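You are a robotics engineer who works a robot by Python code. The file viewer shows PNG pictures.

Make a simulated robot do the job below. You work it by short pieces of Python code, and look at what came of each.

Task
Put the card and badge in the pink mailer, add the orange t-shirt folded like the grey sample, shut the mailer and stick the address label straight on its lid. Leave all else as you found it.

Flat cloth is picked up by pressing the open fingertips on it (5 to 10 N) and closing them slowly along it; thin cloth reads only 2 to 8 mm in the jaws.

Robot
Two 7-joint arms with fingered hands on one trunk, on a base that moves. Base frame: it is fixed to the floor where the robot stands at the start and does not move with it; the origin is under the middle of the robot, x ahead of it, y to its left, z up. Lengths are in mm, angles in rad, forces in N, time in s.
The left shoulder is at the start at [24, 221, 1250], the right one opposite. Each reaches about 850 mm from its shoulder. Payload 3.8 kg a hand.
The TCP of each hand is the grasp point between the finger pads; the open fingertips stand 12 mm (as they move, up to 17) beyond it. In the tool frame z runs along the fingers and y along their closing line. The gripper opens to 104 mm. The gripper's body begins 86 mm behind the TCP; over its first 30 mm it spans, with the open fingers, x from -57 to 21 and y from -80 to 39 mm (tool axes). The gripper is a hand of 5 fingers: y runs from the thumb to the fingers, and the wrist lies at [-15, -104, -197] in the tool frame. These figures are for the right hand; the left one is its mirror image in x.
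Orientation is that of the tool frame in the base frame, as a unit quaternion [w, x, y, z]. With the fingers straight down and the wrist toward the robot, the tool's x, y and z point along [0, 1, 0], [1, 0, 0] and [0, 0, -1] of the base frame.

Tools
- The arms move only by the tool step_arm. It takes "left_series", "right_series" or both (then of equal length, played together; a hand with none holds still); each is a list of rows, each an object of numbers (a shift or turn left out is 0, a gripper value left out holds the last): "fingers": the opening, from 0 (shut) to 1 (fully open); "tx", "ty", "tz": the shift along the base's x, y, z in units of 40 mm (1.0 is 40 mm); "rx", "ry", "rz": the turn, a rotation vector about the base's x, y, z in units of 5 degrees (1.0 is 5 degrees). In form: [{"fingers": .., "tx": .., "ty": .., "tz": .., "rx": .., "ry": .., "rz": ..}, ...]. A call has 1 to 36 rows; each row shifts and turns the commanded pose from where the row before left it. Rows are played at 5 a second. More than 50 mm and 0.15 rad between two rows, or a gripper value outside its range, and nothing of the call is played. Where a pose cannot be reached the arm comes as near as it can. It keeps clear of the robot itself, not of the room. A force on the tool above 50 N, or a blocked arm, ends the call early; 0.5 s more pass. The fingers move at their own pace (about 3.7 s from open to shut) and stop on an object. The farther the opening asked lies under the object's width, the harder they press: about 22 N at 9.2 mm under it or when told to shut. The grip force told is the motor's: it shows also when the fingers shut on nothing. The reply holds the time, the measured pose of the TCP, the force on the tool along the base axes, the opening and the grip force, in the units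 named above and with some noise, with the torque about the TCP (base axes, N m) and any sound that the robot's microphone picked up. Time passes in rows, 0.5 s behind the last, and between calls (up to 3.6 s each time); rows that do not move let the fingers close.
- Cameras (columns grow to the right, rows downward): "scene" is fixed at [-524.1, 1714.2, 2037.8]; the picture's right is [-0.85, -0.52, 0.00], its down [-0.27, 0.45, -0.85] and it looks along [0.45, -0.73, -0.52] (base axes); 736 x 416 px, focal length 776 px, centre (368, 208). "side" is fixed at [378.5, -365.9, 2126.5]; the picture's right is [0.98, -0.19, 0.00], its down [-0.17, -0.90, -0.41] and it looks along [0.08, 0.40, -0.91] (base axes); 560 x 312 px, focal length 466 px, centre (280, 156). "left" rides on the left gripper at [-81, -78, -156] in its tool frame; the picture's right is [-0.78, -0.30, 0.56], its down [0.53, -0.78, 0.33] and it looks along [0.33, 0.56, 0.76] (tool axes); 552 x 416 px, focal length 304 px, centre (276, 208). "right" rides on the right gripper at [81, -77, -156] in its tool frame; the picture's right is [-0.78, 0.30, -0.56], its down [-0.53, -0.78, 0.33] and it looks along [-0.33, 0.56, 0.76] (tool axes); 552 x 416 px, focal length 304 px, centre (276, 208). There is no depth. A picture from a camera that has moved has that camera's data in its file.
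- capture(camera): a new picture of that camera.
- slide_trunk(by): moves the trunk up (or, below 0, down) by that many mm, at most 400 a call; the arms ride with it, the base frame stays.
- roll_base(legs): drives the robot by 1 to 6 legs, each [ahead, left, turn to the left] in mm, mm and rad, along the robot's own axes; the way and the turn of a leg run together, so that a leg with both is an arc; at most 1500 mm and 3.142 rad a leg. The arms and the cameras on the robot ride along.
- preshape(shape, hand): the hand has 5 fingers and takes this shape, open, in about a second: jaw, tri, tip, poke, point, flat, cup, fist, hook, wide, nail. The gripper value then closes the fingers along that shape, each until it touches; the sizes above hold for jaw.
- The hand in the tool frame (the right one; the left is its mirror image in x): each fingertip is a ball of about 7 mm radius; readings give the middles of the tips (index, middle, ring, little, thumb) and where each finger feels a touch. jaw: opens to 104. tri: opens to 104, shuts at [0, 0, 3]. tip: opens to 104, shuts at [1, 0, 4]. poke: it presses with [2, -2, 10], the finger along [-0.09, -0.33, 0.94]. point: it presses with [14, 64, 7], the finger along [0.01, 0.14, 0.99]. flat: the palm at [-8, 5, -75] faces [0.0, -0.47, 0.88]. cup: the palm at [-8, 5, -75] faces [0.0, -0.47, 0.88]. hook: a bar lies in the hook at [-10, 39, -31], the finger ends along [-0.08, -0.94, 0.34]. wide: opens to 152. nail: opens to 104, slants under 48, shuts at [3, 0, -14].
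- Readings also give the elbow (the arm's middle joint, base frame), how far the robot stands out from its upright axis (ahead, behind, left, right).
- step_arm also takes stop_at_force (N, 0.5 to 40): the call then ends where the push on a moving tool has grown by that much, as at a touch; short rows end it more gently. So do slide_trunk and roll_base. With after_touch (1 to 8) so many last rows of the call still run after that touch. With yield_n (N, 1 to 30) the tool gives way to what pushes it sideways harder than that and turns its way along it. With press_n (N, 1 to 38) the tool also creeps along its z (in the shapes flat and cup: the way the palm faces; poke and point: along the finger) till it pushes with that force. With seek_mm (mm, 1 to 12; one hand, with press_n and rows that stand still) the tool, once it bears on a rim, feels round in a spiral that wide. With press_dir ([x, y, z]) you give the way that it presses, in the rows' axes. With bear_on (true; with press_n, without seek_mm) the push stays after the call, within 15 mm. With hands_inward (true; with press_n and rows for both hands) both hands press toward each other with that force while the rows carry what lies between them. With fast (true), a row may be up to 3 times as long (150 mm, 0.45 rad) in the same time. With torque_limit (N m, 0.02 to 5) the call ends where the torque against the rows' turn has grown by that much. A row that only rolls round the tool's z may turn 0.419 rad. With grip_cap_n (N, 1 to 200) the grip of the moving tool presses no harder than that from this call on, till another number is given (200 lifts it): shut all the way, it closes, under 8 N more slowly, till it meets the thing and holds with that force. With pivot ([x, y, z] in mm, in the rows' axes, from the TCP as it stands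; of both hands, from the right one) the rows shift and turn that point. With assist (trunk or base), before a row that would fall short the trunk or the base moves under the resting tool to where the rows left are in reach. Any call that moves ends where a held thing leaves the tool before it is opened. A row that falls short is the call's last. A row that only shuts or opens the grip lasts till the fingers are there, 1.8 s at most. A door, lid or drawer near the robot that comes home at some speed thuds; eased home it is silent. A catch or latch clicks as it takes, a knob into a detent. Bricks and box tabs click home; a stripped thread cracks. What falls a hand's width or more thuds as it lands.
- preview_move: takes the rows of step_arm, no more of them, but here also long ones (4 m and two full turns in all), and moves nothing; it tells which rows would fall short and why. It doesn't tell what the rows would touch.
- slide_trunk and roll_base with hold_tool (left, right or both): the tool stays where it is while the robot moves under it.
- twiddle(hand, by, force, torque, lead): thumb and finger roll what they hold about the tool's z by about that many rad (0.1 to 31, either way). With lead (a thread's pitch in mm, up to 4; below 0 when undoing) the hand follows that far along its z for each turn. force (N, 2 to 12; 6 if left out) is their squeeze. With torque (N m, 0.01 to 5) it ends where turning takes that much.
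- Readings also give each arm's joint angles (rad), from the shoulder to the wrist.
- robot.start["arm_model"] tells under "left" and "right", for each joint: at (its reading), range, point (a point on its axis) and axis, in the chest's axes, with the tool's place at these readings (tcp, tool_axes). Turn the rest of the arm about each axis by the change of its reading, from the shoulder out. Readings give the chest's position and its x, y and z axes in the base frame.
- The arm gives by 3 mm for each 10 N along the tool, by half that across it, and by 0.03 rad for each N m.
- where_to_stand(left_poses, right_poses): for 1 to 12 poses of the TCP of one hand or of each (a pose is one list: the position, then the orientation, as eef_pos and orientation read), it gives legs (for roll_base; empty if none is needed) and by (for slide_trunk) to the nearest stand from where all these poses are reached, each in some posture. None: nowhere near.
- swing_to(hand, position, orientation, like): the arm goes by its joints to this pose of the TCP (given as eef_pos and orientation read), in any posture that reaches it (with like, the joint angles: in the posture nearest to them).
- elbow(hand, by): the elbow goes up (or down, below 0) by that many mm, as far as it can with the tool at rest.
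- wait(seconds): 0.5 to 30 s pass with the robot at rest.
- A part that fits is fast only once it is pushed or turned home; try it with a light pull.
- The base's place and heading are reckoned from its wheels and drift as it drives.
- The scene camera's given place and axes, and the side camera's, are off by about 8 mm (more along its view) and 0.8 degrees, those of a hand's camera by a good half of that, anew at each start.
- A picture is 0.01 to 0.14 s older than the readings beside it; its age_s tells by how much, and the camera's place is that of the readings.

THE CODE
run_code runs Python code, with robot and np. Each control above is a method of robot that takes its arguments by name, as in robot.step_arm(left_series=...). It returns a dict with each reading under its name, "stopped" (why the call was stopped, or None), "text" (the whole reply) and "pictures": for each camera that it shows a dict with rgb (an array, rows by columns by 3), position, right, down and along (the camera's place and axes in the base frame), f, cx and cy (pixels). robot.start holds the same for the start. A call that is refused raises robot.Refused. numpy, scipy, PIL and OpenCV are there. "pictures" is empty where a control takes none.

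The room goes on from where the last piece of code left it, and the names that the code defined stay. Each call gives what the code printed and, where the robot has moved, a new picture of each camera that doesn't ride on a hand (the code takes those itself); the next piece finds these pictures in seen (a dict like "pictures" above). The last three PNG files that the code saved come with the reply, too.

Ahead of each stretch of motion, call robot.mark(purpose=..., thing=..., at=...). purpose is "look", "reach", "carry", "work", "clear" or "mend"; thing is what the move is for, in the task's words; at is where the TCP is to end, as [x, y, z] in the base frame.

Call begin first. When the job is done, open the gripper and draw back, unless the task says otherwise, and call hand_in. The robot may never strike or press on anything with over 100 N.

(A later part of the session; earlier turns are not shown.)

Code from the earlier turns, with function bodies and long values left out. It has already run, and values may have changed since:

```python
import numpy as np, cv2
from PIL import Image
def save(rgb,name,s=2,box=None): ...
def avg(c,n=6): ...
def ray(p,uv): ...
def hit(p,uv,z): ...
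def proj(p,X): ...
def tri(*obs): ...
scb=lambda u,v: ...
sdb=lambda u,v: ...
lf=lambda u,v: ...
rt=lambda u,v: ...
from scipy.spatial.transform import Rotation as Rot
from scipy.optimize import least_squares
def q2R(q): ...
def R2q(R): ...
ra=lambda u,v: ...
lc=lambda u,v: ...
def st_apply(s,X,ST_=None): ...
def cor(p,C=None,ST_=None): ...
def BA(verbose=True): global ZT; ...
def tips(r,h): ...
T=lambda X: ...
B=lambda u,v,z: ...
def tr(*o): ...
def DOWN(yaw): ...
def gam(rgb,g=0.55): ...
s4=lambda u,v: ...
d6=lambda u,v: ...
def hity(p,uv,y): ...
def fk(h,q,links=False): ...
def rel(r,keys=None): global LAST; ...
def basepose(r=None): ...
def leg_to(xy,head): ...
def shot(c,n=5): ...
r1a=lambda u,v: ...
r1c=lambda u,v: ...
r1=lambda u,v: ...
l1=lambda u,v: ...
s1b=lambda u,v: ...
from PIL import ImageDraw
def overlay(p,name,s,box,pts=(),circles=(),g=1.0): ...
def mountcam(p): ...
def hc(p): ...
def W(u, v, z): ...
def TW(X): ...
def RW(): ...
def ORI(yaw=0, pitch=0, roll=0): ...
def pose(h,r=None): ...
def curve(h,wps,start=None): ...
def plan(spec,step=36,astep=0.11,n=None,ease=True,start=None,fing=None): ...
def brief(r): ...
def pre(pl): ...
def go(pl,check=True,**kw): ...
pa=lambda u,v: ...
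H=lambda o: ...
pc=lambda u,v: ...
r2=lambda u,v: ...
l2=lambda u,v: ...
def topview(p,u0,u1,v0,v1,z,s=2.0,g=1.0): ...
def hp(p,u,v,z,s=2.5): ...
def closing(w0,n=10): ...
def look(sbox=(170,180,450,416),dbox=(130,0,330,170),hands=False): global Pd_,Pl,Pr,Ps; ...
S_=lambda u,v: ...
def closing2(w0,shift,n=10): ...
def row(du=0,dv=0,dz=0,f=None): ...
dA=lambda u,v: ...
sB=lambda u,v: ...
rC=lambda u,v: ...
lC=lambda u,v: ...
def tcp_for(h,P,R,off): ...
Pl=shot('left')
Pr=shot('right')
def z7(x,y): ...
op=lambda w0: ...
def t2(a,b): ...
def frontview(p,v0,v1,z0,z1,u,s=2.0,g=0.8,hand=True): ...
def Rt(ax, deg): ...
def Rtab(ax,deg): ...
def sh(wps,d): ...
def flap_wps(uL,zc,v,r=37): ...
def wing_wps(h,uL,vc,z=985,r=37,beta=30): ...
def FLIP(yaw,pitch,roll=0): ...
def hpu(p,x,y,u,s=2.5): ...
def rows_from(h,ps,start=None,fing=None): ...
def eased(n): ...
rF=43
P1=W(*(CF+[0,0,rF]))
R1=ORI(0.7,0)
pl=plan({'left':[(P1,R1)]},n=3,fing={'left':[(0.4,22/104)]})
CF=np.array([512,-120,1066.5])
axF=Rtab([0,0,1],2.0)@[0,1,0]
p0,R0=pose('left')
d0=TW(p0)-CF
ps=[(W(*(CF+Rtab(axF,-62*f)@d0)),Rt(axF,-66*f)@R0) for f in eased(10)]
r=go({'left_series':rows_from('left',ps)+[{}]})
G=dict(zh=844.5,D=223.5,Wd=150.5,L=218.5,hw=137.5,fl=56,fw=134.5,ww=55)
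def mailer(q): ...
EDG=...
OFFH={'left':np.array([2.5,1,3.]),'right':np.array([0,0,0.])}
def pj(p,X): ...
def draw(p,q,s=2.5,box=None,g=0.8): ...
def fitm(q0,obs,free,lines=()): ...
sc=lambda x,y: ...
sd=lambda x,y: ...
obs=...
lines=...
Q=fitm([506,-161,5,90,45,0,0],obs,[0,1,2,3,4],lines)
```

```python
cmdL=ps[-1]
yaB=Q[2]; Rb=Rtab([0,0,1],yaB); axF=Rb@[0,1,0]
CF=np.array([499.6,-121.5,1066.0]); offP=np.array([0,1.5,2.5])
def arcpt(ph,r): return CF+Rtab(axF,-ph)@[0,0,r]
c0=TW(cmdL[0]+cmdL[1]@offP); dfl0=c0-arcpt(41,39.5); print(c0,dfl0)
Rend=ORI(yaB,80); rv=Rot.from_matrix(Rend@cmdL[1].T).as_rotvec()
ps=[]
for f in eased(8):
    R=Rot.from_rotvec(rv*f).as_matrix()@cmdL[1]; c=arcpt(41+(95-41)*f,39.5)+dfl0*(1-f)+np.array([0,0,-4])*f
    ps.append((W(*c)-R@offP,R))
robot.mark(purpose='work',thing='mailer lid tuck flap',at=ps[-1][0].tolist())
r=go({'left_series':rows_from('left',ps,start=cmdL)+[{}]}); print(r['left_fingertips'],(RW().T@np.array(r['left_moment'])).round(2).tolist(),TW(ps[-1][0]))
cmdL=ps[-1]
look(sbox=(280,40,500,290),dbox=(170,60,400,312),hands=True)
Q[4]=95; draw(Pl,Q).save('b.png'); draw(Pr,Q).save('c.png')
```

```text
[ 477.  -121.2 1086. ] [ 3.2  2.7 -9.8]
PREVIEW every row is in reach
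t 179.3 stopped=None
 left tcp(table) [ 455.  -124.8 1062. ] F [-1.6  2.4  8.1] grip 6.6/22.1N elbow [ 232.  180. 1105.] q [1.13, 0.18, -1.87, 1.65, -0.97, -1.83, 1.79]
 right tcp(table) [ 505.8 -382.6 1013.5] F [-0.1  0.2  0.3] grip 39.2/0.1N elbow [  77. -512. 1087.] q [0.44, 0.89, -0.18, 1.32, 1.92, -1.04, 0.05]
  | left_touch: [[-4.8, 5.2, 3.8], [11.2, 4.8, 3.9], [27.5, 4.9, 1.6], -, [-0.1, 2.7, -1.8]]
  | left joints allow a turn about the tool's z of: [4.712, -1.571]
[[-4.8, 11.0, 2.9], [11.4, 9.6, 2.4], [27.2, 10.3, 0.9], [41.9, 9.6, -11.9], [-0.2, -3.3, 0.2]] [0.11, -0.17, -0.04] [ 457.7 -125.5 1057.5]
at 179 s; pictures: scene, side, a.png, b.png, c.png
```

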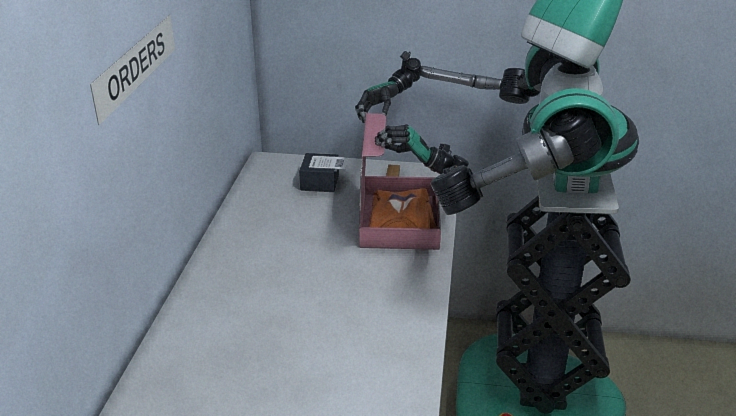

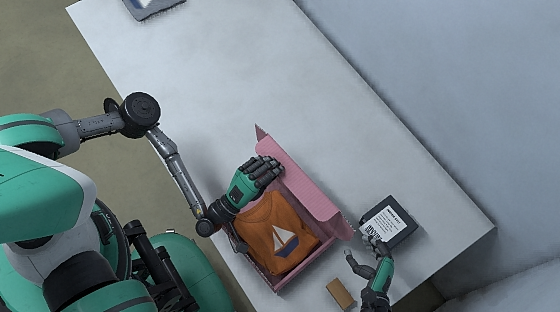

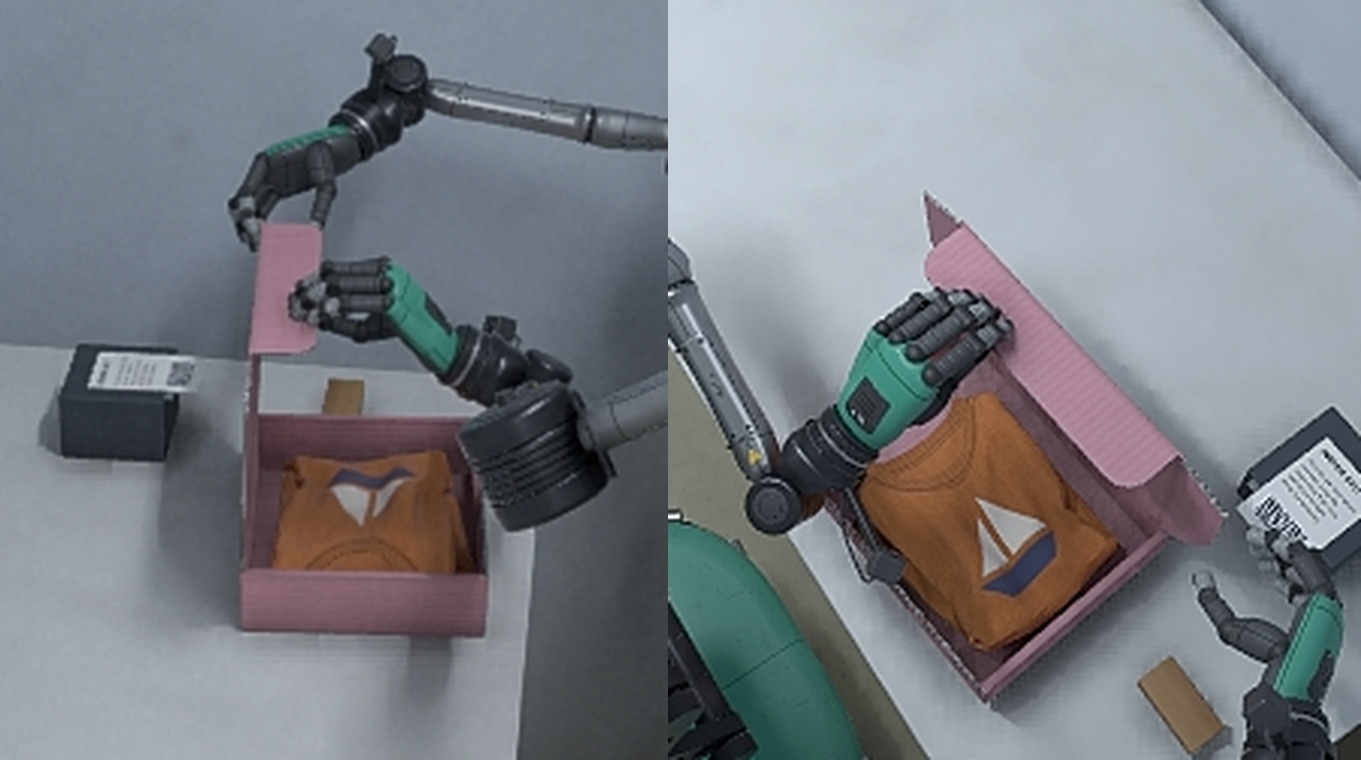

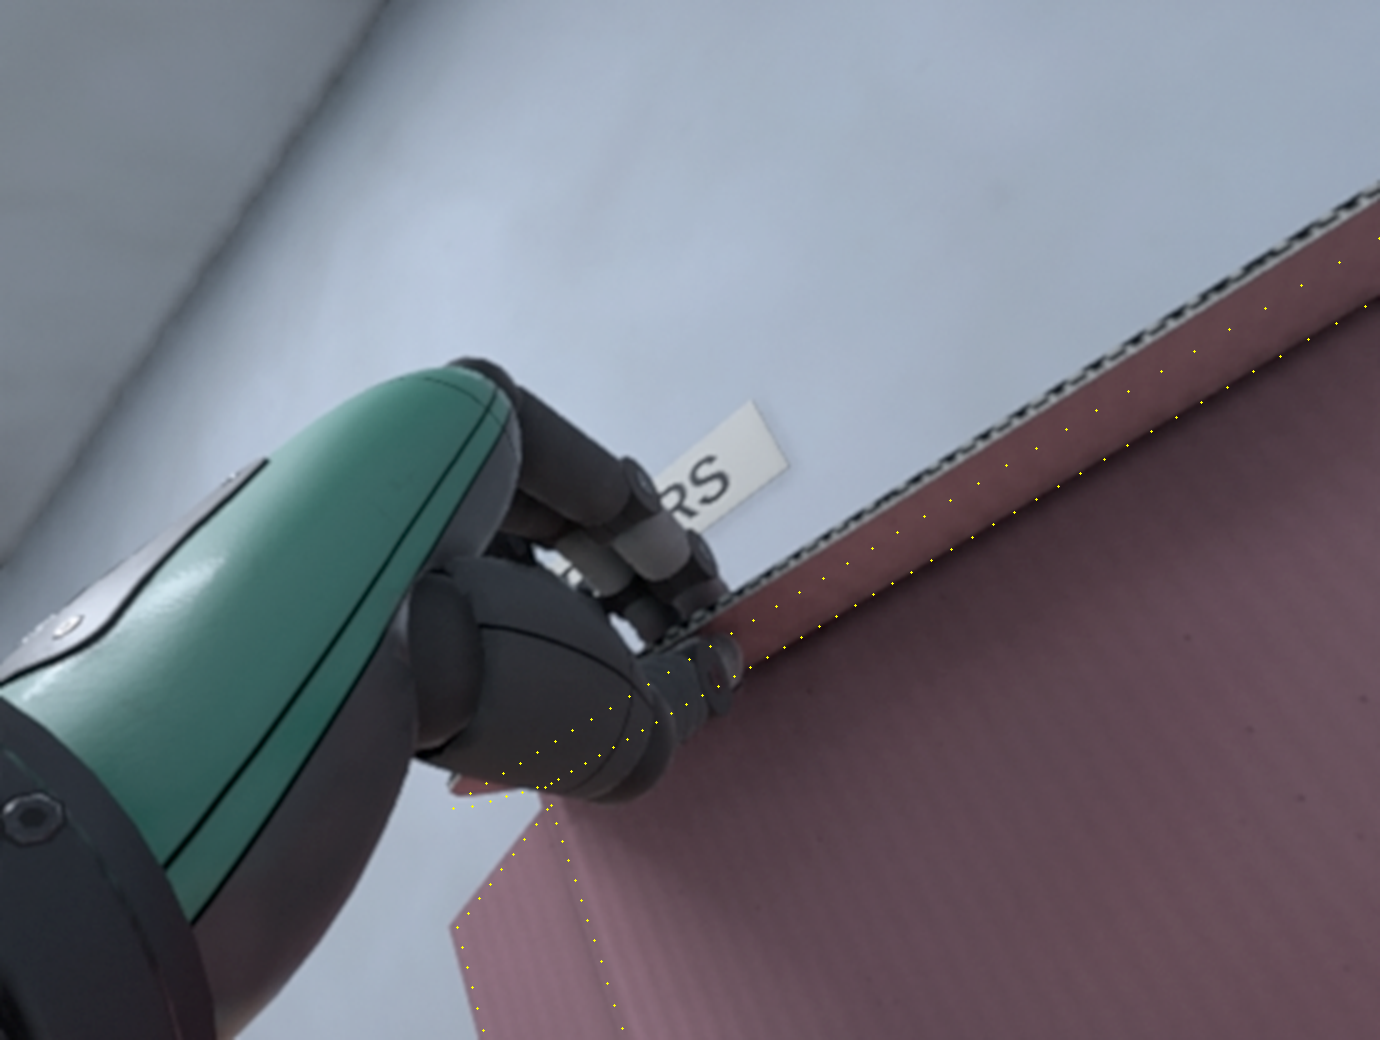

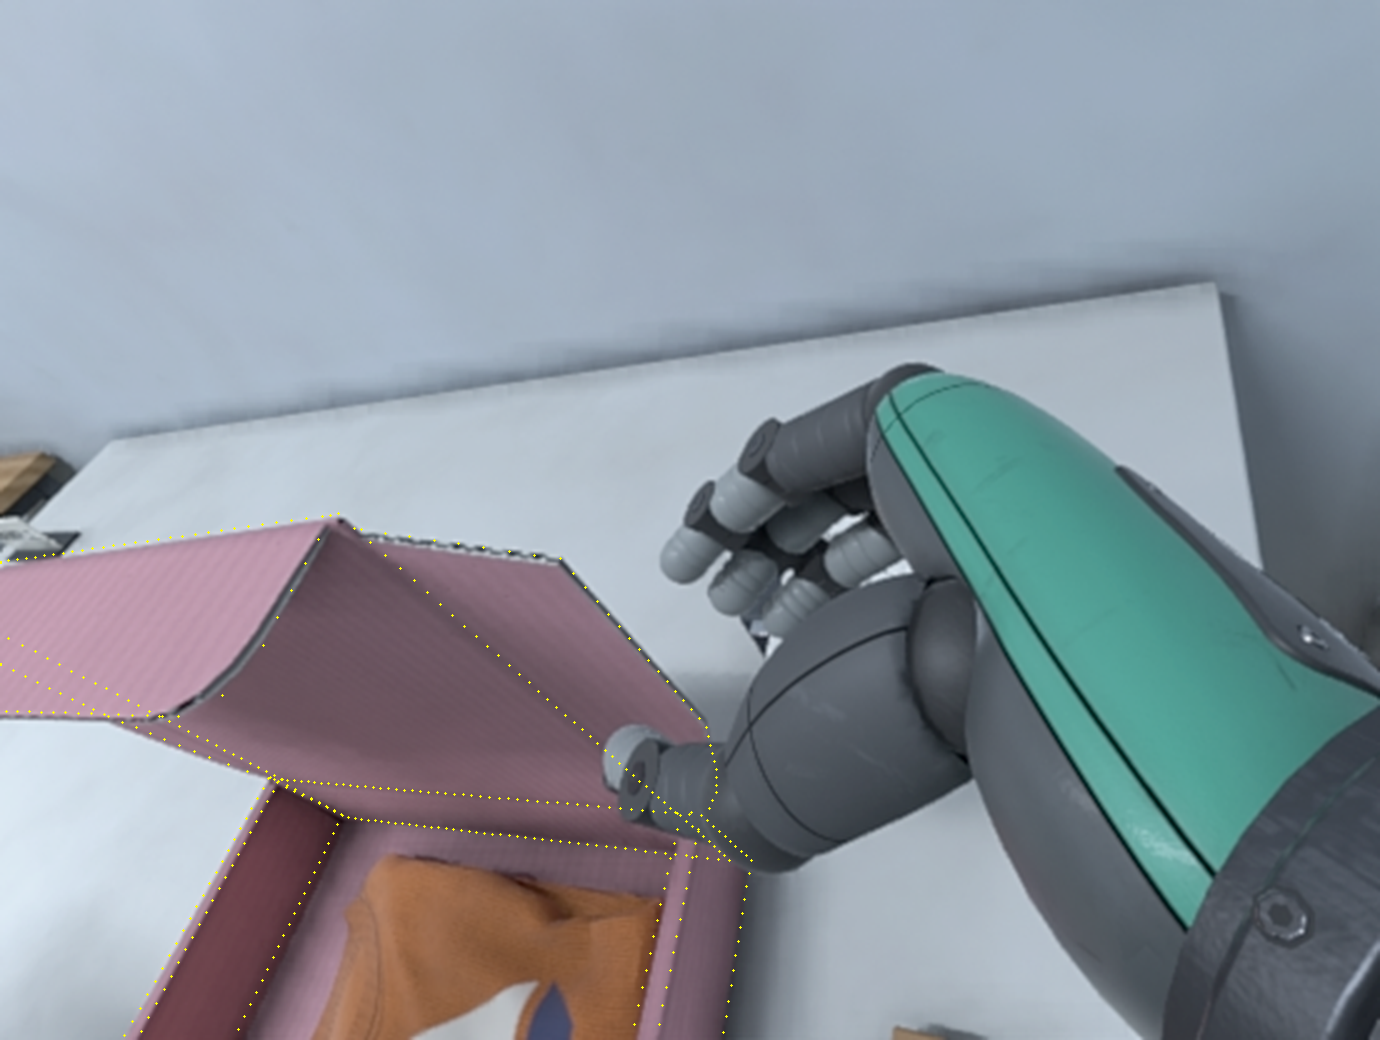

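```python
def boxpt(q,x,y,z): return np.array([q[0],q[1],0])+Rtab([0,0,1],q[2])@[x,y,0]+[0,0,z]
BETA=40; sW=148
def wingpose(h,q,r=33,back=0,beta=BETA,s_=sW):
    s=1 if h=='left' else -1; R0=ORI(q[2],0,-s*(90-beta)); zt=RW().T@R0[:,2]; t=np.radians(q[3])
    C=boxpt(q,1.2-s_*np.cos(t),s*G['hw'],G['zh']+s_*np.sin(t))+OFFH[h]
    return C,C+Rtab([0,0,1],q[2])@[0,s*r,0]-back*zt,R0
C,Ppre,R0l=wingpose('left',Q,back=68); print(C,Ppre)
robot.mark(purpose='reach',thing='mailer lid left wing',at=W(*Ppre).tolist())
s0=(cmdL[0]+np.array([0,0,9.]),cmdL[1])
first=[row(0,0,2,f=38),row(0,0,3),row(0,0,4)]
pl=plan({'left':[(W(425,-122,1086),ORI(5,72)),(W(405,-60,1088),ORI(5,45,-18)),(W(435,40,1062),ORI(5,12,-42)),(W(*Ppre),R0l)]},step=34,astep=0.125,start={'left':s0})
pl['left_series']=first+pl['left_series']; print(len(pl['left_series']))
r=go(pl)
look(sbox=(280,40,500,290),dbox=(170,60,400,312),hands=True)
Q[4]=70; draw(Pl,Q).save('b.png'); draw(Pr,Q).save('c.png')
```

```text
[491.1 -24.5 995.5] [ 483.1   60.2 1039.2]
18
PREVIEW every row is in reach
t 183.4 stopped=None
 left tcp(table) [ 483.2   60.5 1040. ] F [-0.2 -0.5 -0.8] grip 39.5/0.0N elbow [  98.  406. 1158.] q [0.85, 1.12, -0.96, 1.94, 1.21, -0.55, 1.14]
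 right tcp(table) [ 506.5 -383.4 1013.3] F [-0.1  0.3  0.2] grip 39.2/0.0N elbow [  77. -512. 1087.] q [0.44, 0.89, -0.18, 1.32, 1.92, -1.04, 0.05]
  | left joints allow a turn about the tool's z of: [0.175, -2.618]
at 183 s; pictures: scene, side, a.png, b.png, c.png
```

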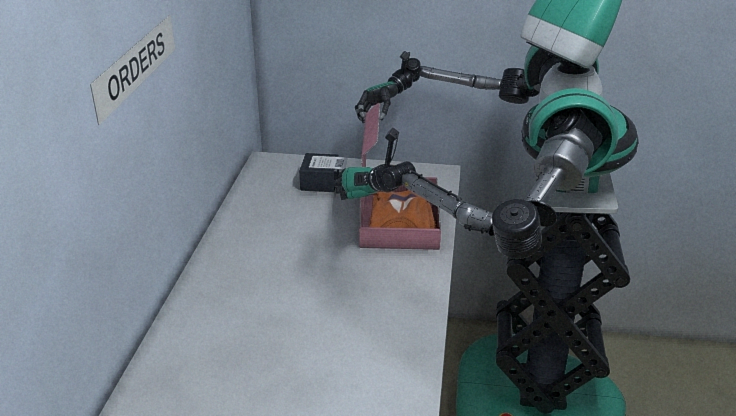

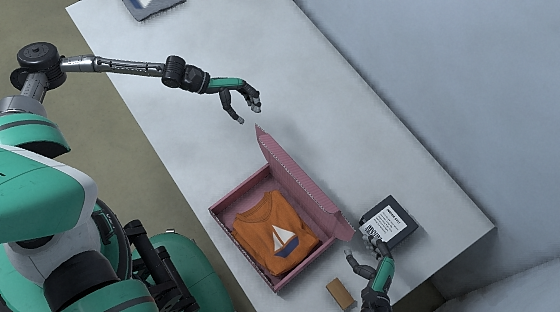

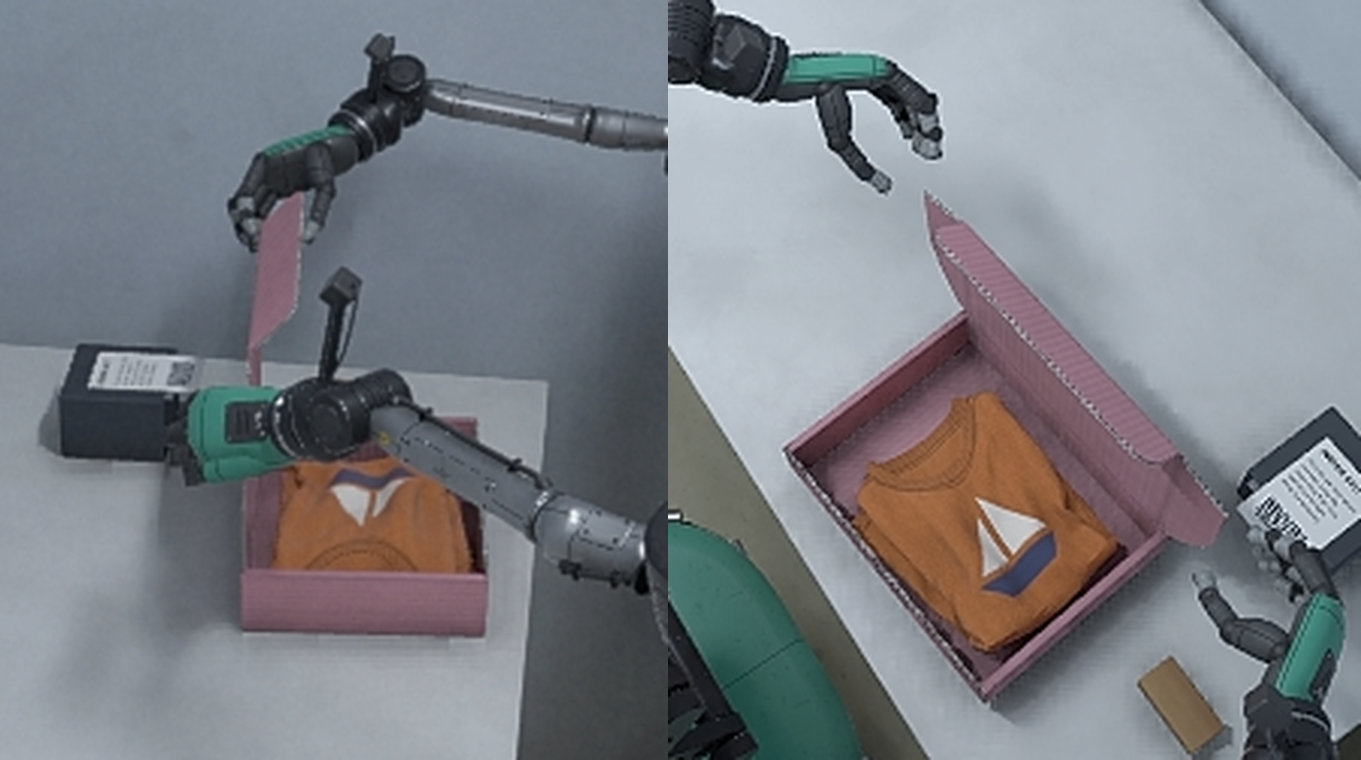

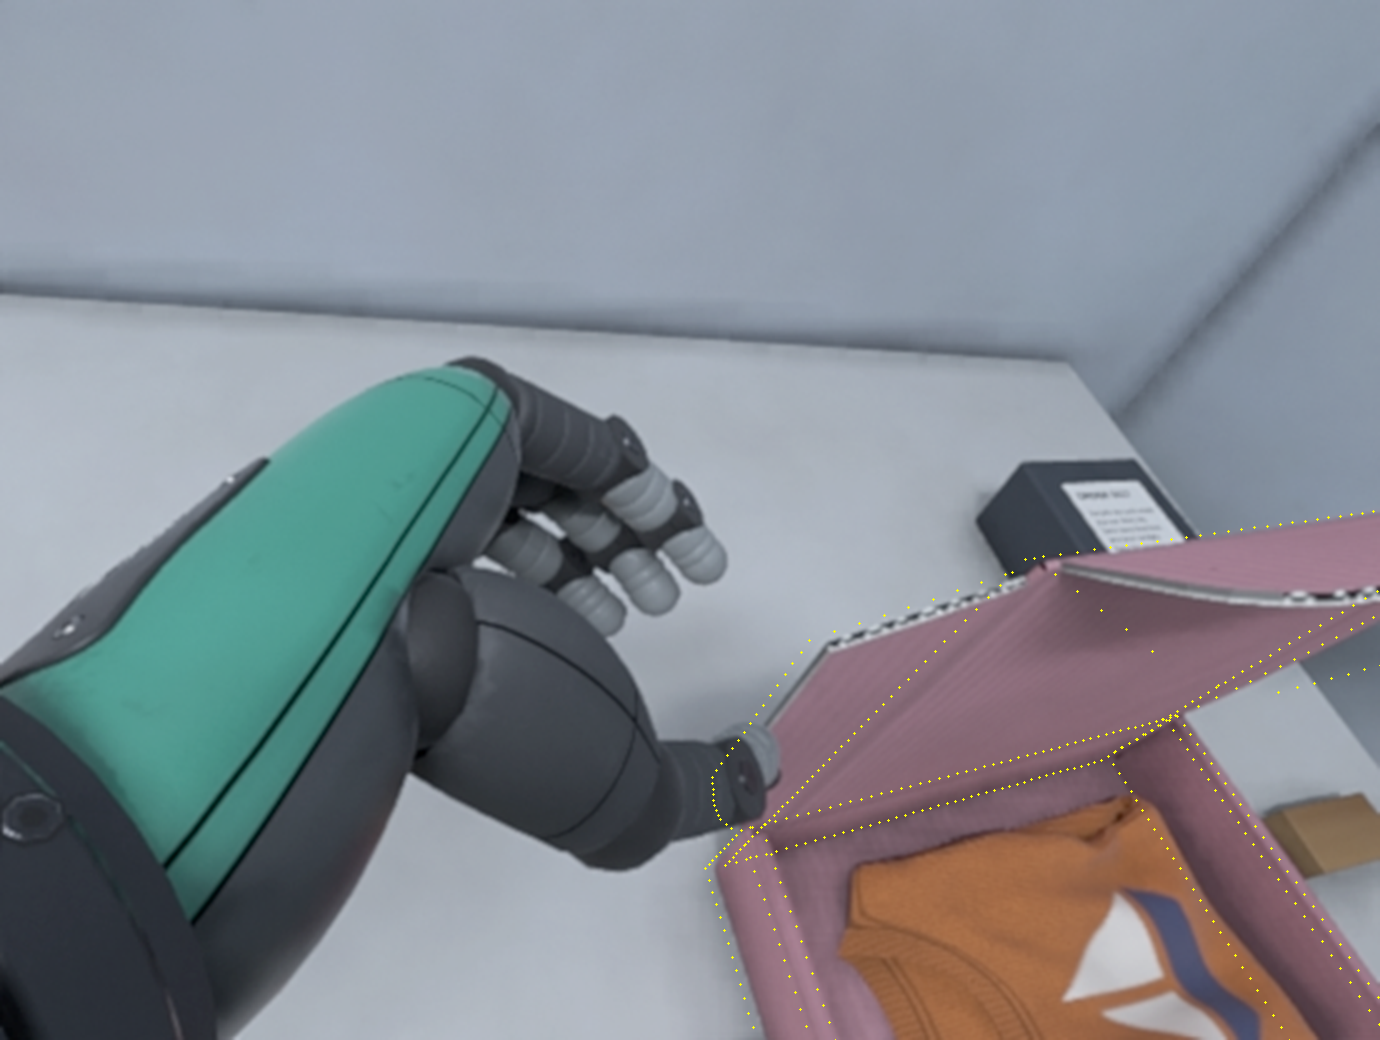

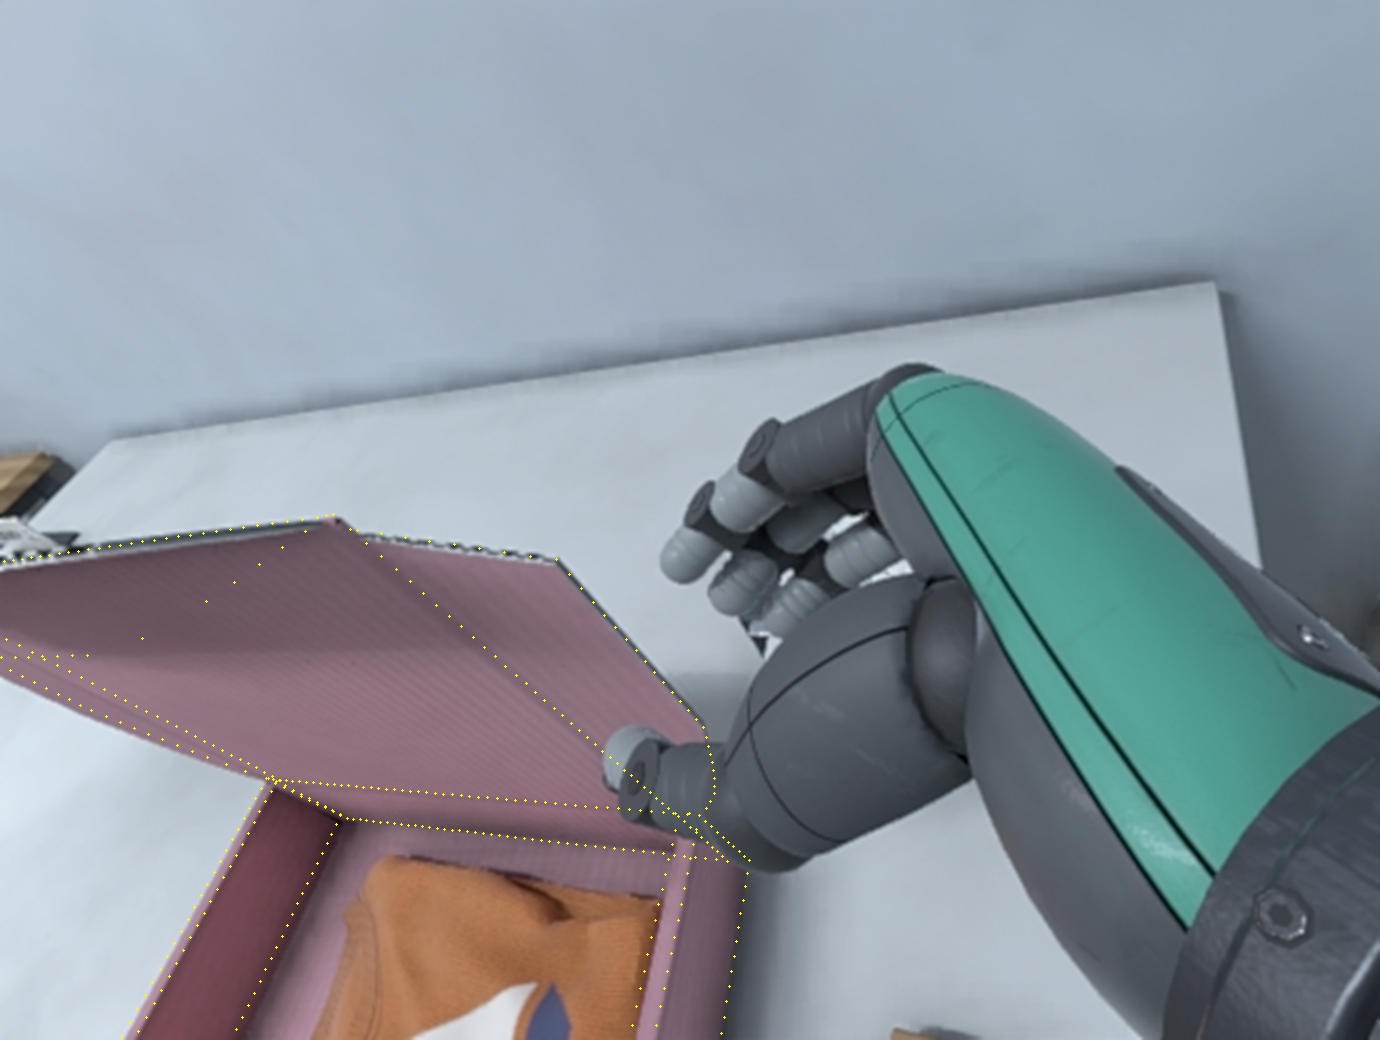

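```python
def fitoff(h,q,obs,w=0.15):
    o0=OFFH[h].copy()
    def res(x):
        OFFH[h]=x; P=mailer(q); r=[]
        for p,n,uv,s in obs:
            a,z=pj(p,P[n]); r+=list((a-np.array(uv)/s)*z/p['f']*min(1,220/z)**2)
        return np.r_[r,(x-o0)*w]
    sol=least_squares(res,o0); OFFH[h]=sol.x; print(h,sol.x.round(1),sol.fun.round(1))
Q[4]=45; Q[3]=89.3
fitoff('left',Q,[(Pl,'wL1',(832,652),2.5),(Pl,'cL',(1043,571),2.5),(Pl,'wL0',(1022,587),2.5),(Pl,'FLf',(777,856),2.5),(Pl,'FRf',(1117,760),2.5),(Pl,'FRt',(1183,716),2.5)])
fitoff('right',Q,[(Pr,'wR1',(553,562),2.5),(Pr,'cR',(337,522),2.5),(Pr,'wR0',(360,540),2.5),(Pr,'FLt',(270,779),2.5),(Pr,'FLf',(345,822),2.5),(Pr,'wR2',(700,725),2.5)])
a=draw(Pl,Q,4,(250,170,552,400)); a.save('b.png'); draw(Pr,Q,4,(0,170,320,400)).save('c.png')
```

```text
left [  4.2 -10.4  -4.6] [ 1.3 -0.8  0.   0.4  0.3  0.  -5.5  1.1 -1.3  0.1 -0.3  0.1  0.2 -1.7 -1.1]
right [ 1.9  3.8 -3.6] [ 0.2  0.9 -0.1 -0.2 -0.1 -1.  -0.1 -0.2  0.5 -0.7 -0.   0.6  0.3  0.6 -0.5]
at 183 s; pictures: b.png, c.png
```

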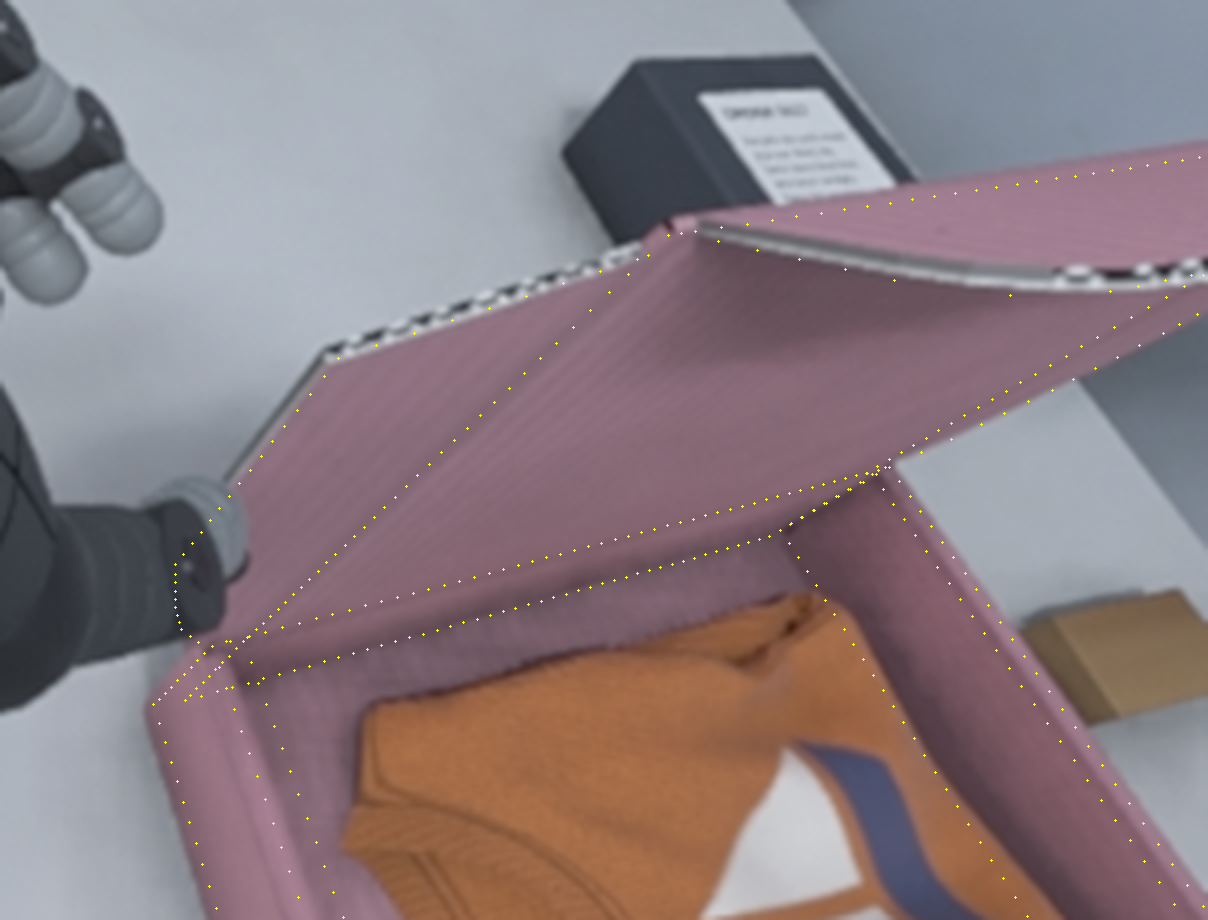

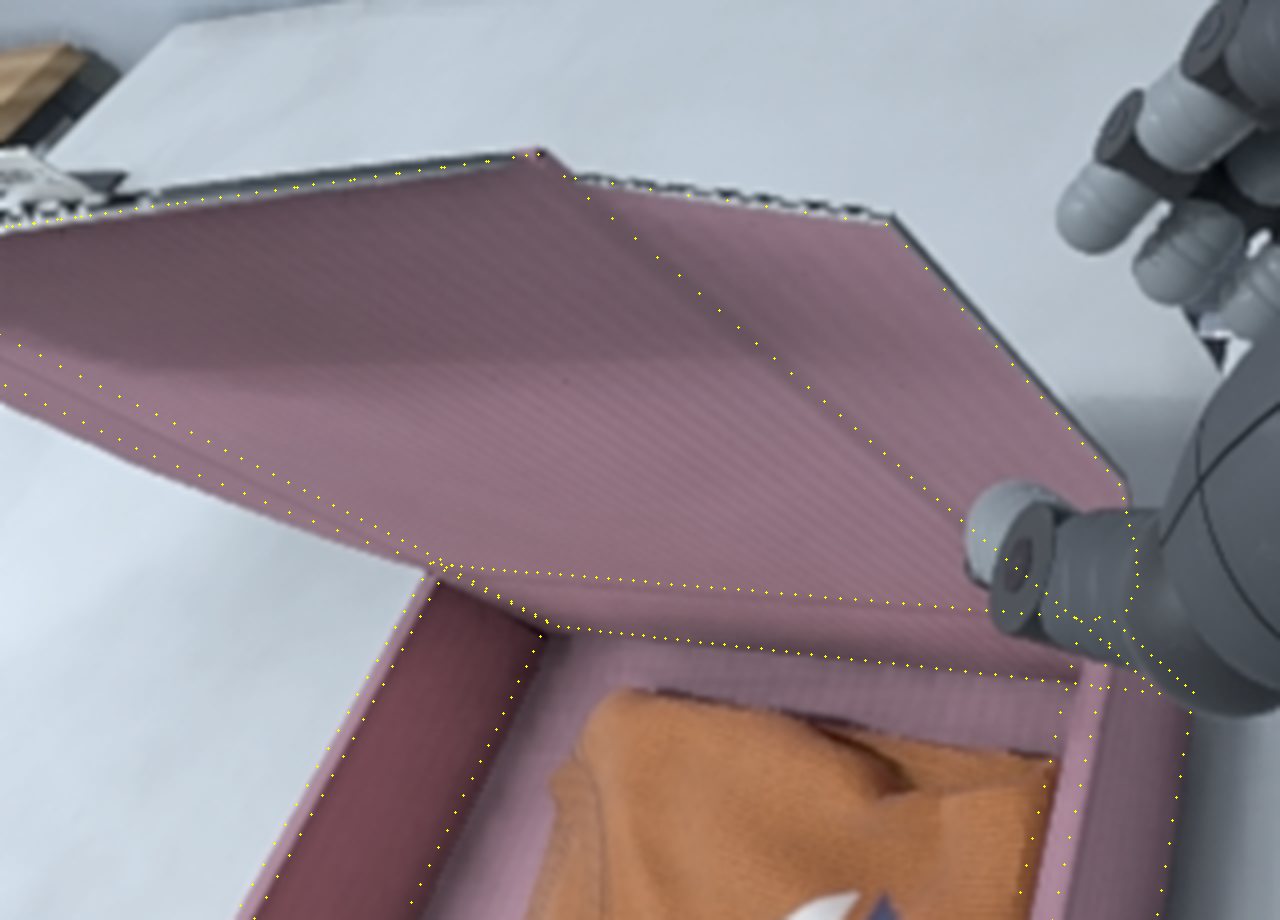

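```python
def fitoff(h,q,obs,z=None):
    o0=OFFH[h].copy()
    if z is not None: o0[2]=z
    def res(x):
        OFFH[h]=x; P=mailer(q); r=[]
        for p,n,uv,s in obs:
            a,z=pj(p,P[n]); r+=list((a-np.array(uv)/s)*z/p['f']*min(1,220/z)**2)
        return np.r_[r,(x-o0)*[0.05,0.05,1.2]]
    sol=least_squares(res,o0); OFFH[h]=sol.x; print(h,sol.x.round(1),sol.fun.round(1))
fitoff('left',Q,[(Pl,'wL1',(832,652),2.5),(Pl,'cL',(1043,571),2.5),(Pl,'wL0',(1022,587),2.5),(Pl,'FRf',(1117,760),2.5),(Pl,'FRt',(1183,716),2.5)],z=2.5)
fitoff('right',Q,[(Pr,'wR1',(553,562),2.5),(Pr,'cR',(337,522),2.5),(Pr,'wR0',(360,540),2.5),(Pr,'FLt',(270,779),2.5),(Pr,'FLf',(345,822),2.5),(Pr,'wR2',(700,725),2.5)],z=-0.5)
BETA=22; sW=163; rW=47
WP={h:wingpose(h,Q,r=rW,beta=BETA,s_=sW) for h in('left','right')}
for h in WP: print(h,WP[h][0],WP[h][1])
# preview of the whole fold and lowering
def wingpath(h,C,R0,d0,phis,yaws,inw):
    s=1 if h=='left' else -1
    return [(W(*(C+Rtab([0,0,1],s*ph)@d0+Rtab([0,0,1],Q[2])@[0,-s*i,0])),Rt([0,0,1],s*ya)@R0) for ph,ya,i in zip(phis,yaws,inw)]
spec={}
for h in WP:
    C,P,R0=WP[h]; s=1 if h=='left' else -1
    w=[(W(*P),R0)]+wingpath(h,C,R0,P-C,[35,70,95],[22,40,5],[0,0,0])
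    for th in(60,24):
        t=np.radians(th); w.append((W(*boxpt(Q,-sW*np.cos(t)-32*np.sin(t)-20,s*146,G['zh']+sW*np.sin(t)-32*np.cos(t))),R0))
    spec[h]=w
pre(plan(spec,n=30))
```

```text
left [ 0.1 -3.7  2.2] [-0.8 -0.2  0.5 -0.   0.6 -0.2 -1.1  0.4  0.2  0.5 -0.2  0.3 -0.3]
right [ 0.5  1.1 -1.3] [ 0.6  0.6 -0.8 -0.6 -0.7 -1.3 -0.3 -0.   0.4 -0.5  0.7  1.  -0.1 -0.1 -1. ]
left [ 487.9  -29.3 1009.7] [ 483.4   17.5 1009.7]
right [ 514.1 -298.3 1006.2] [ 518.5 -345.1 1006.2]
PREVIEW every row is in reach
at 183 s; pictures: scene, side
```

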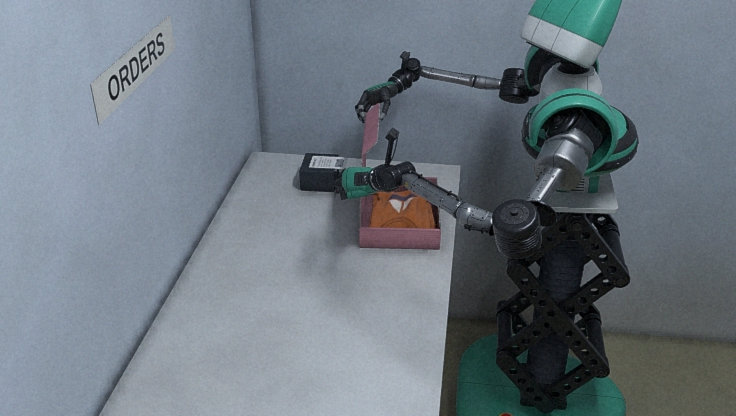

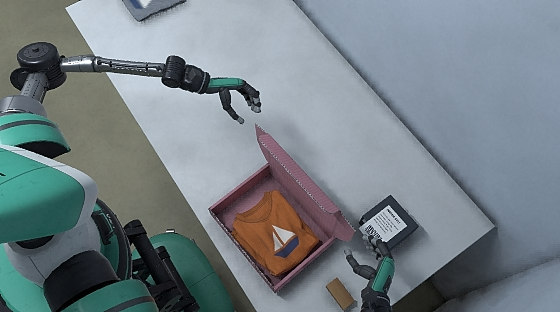

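```python
robot.mark(purpose='reach',thing='mailer lid wings',at=W(*WP['left'][1]).tolist())
spec={}
for h in WP:
    C,P,R0=WP[h]; s=1 if h=='left' else -1
    spec[h]=[(W(*(P+Rtab([0,0,1],Q[2])@[0,s*22,8])),R0),(W(*P),R0)]
pl=plan(spec,n=6,fing={'left':[(0.3,20/104)],'right':[(0.3,20/104)]})
r=go(pl)
look(sbox=(280,40,500,290),dbox=(170,60,400,312),hands=True)
draw(Pl,Q,4.5,(200,150,480,380)).save('b.png'); draw(Pr,Q,4.5,(70,150,350,380)).save('c.png')
print(r['left_fingertips'],r['right_fingertips'])
```

```text
PREVIEW every row is in reach
t 185.0 stopped=None
 left tcp(table) [ 482.9   17.  1009. ] F [-0.3 -0.3 -0.2] grip 18.5/0.0N elbow [ 102.  389. 1123.] q [0.73, 1.02, -1.02, 1.83, 1.49, -0.2, 0.92]
 right tcp(table) [ 518.9 -344.4 1005.4] F [-0.4  0.2  0.3] grip 21.3/0.1N elbow [ 108. -482. 1070.] q [0.54, 0.75, -0.22, 1.17, 1.96, -1.14, -0.03]
  | left joints allow a turn about the tool's z of: [0.0, 0.0]
  | right joints allow a turn about the tool's z of: [1.92, -0.698]
[[-5.8, 17.0, 4.5], [11.4, 15.5, 4.1], [27.3, 17.8, 0.0], [43.4, 19.7, -11.8], [0.0, -18.3, 4.3]] [[6.1, 17.4, 3.3], [-11.7, 17.3, 4.2], [-26.3, 18.6, -0.2], [-43.0, 19.8, -12.1], [0.3, -17.9, 2.7]]
at 185 s; pictures: scene, side, a.png, b.png, c.png
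```

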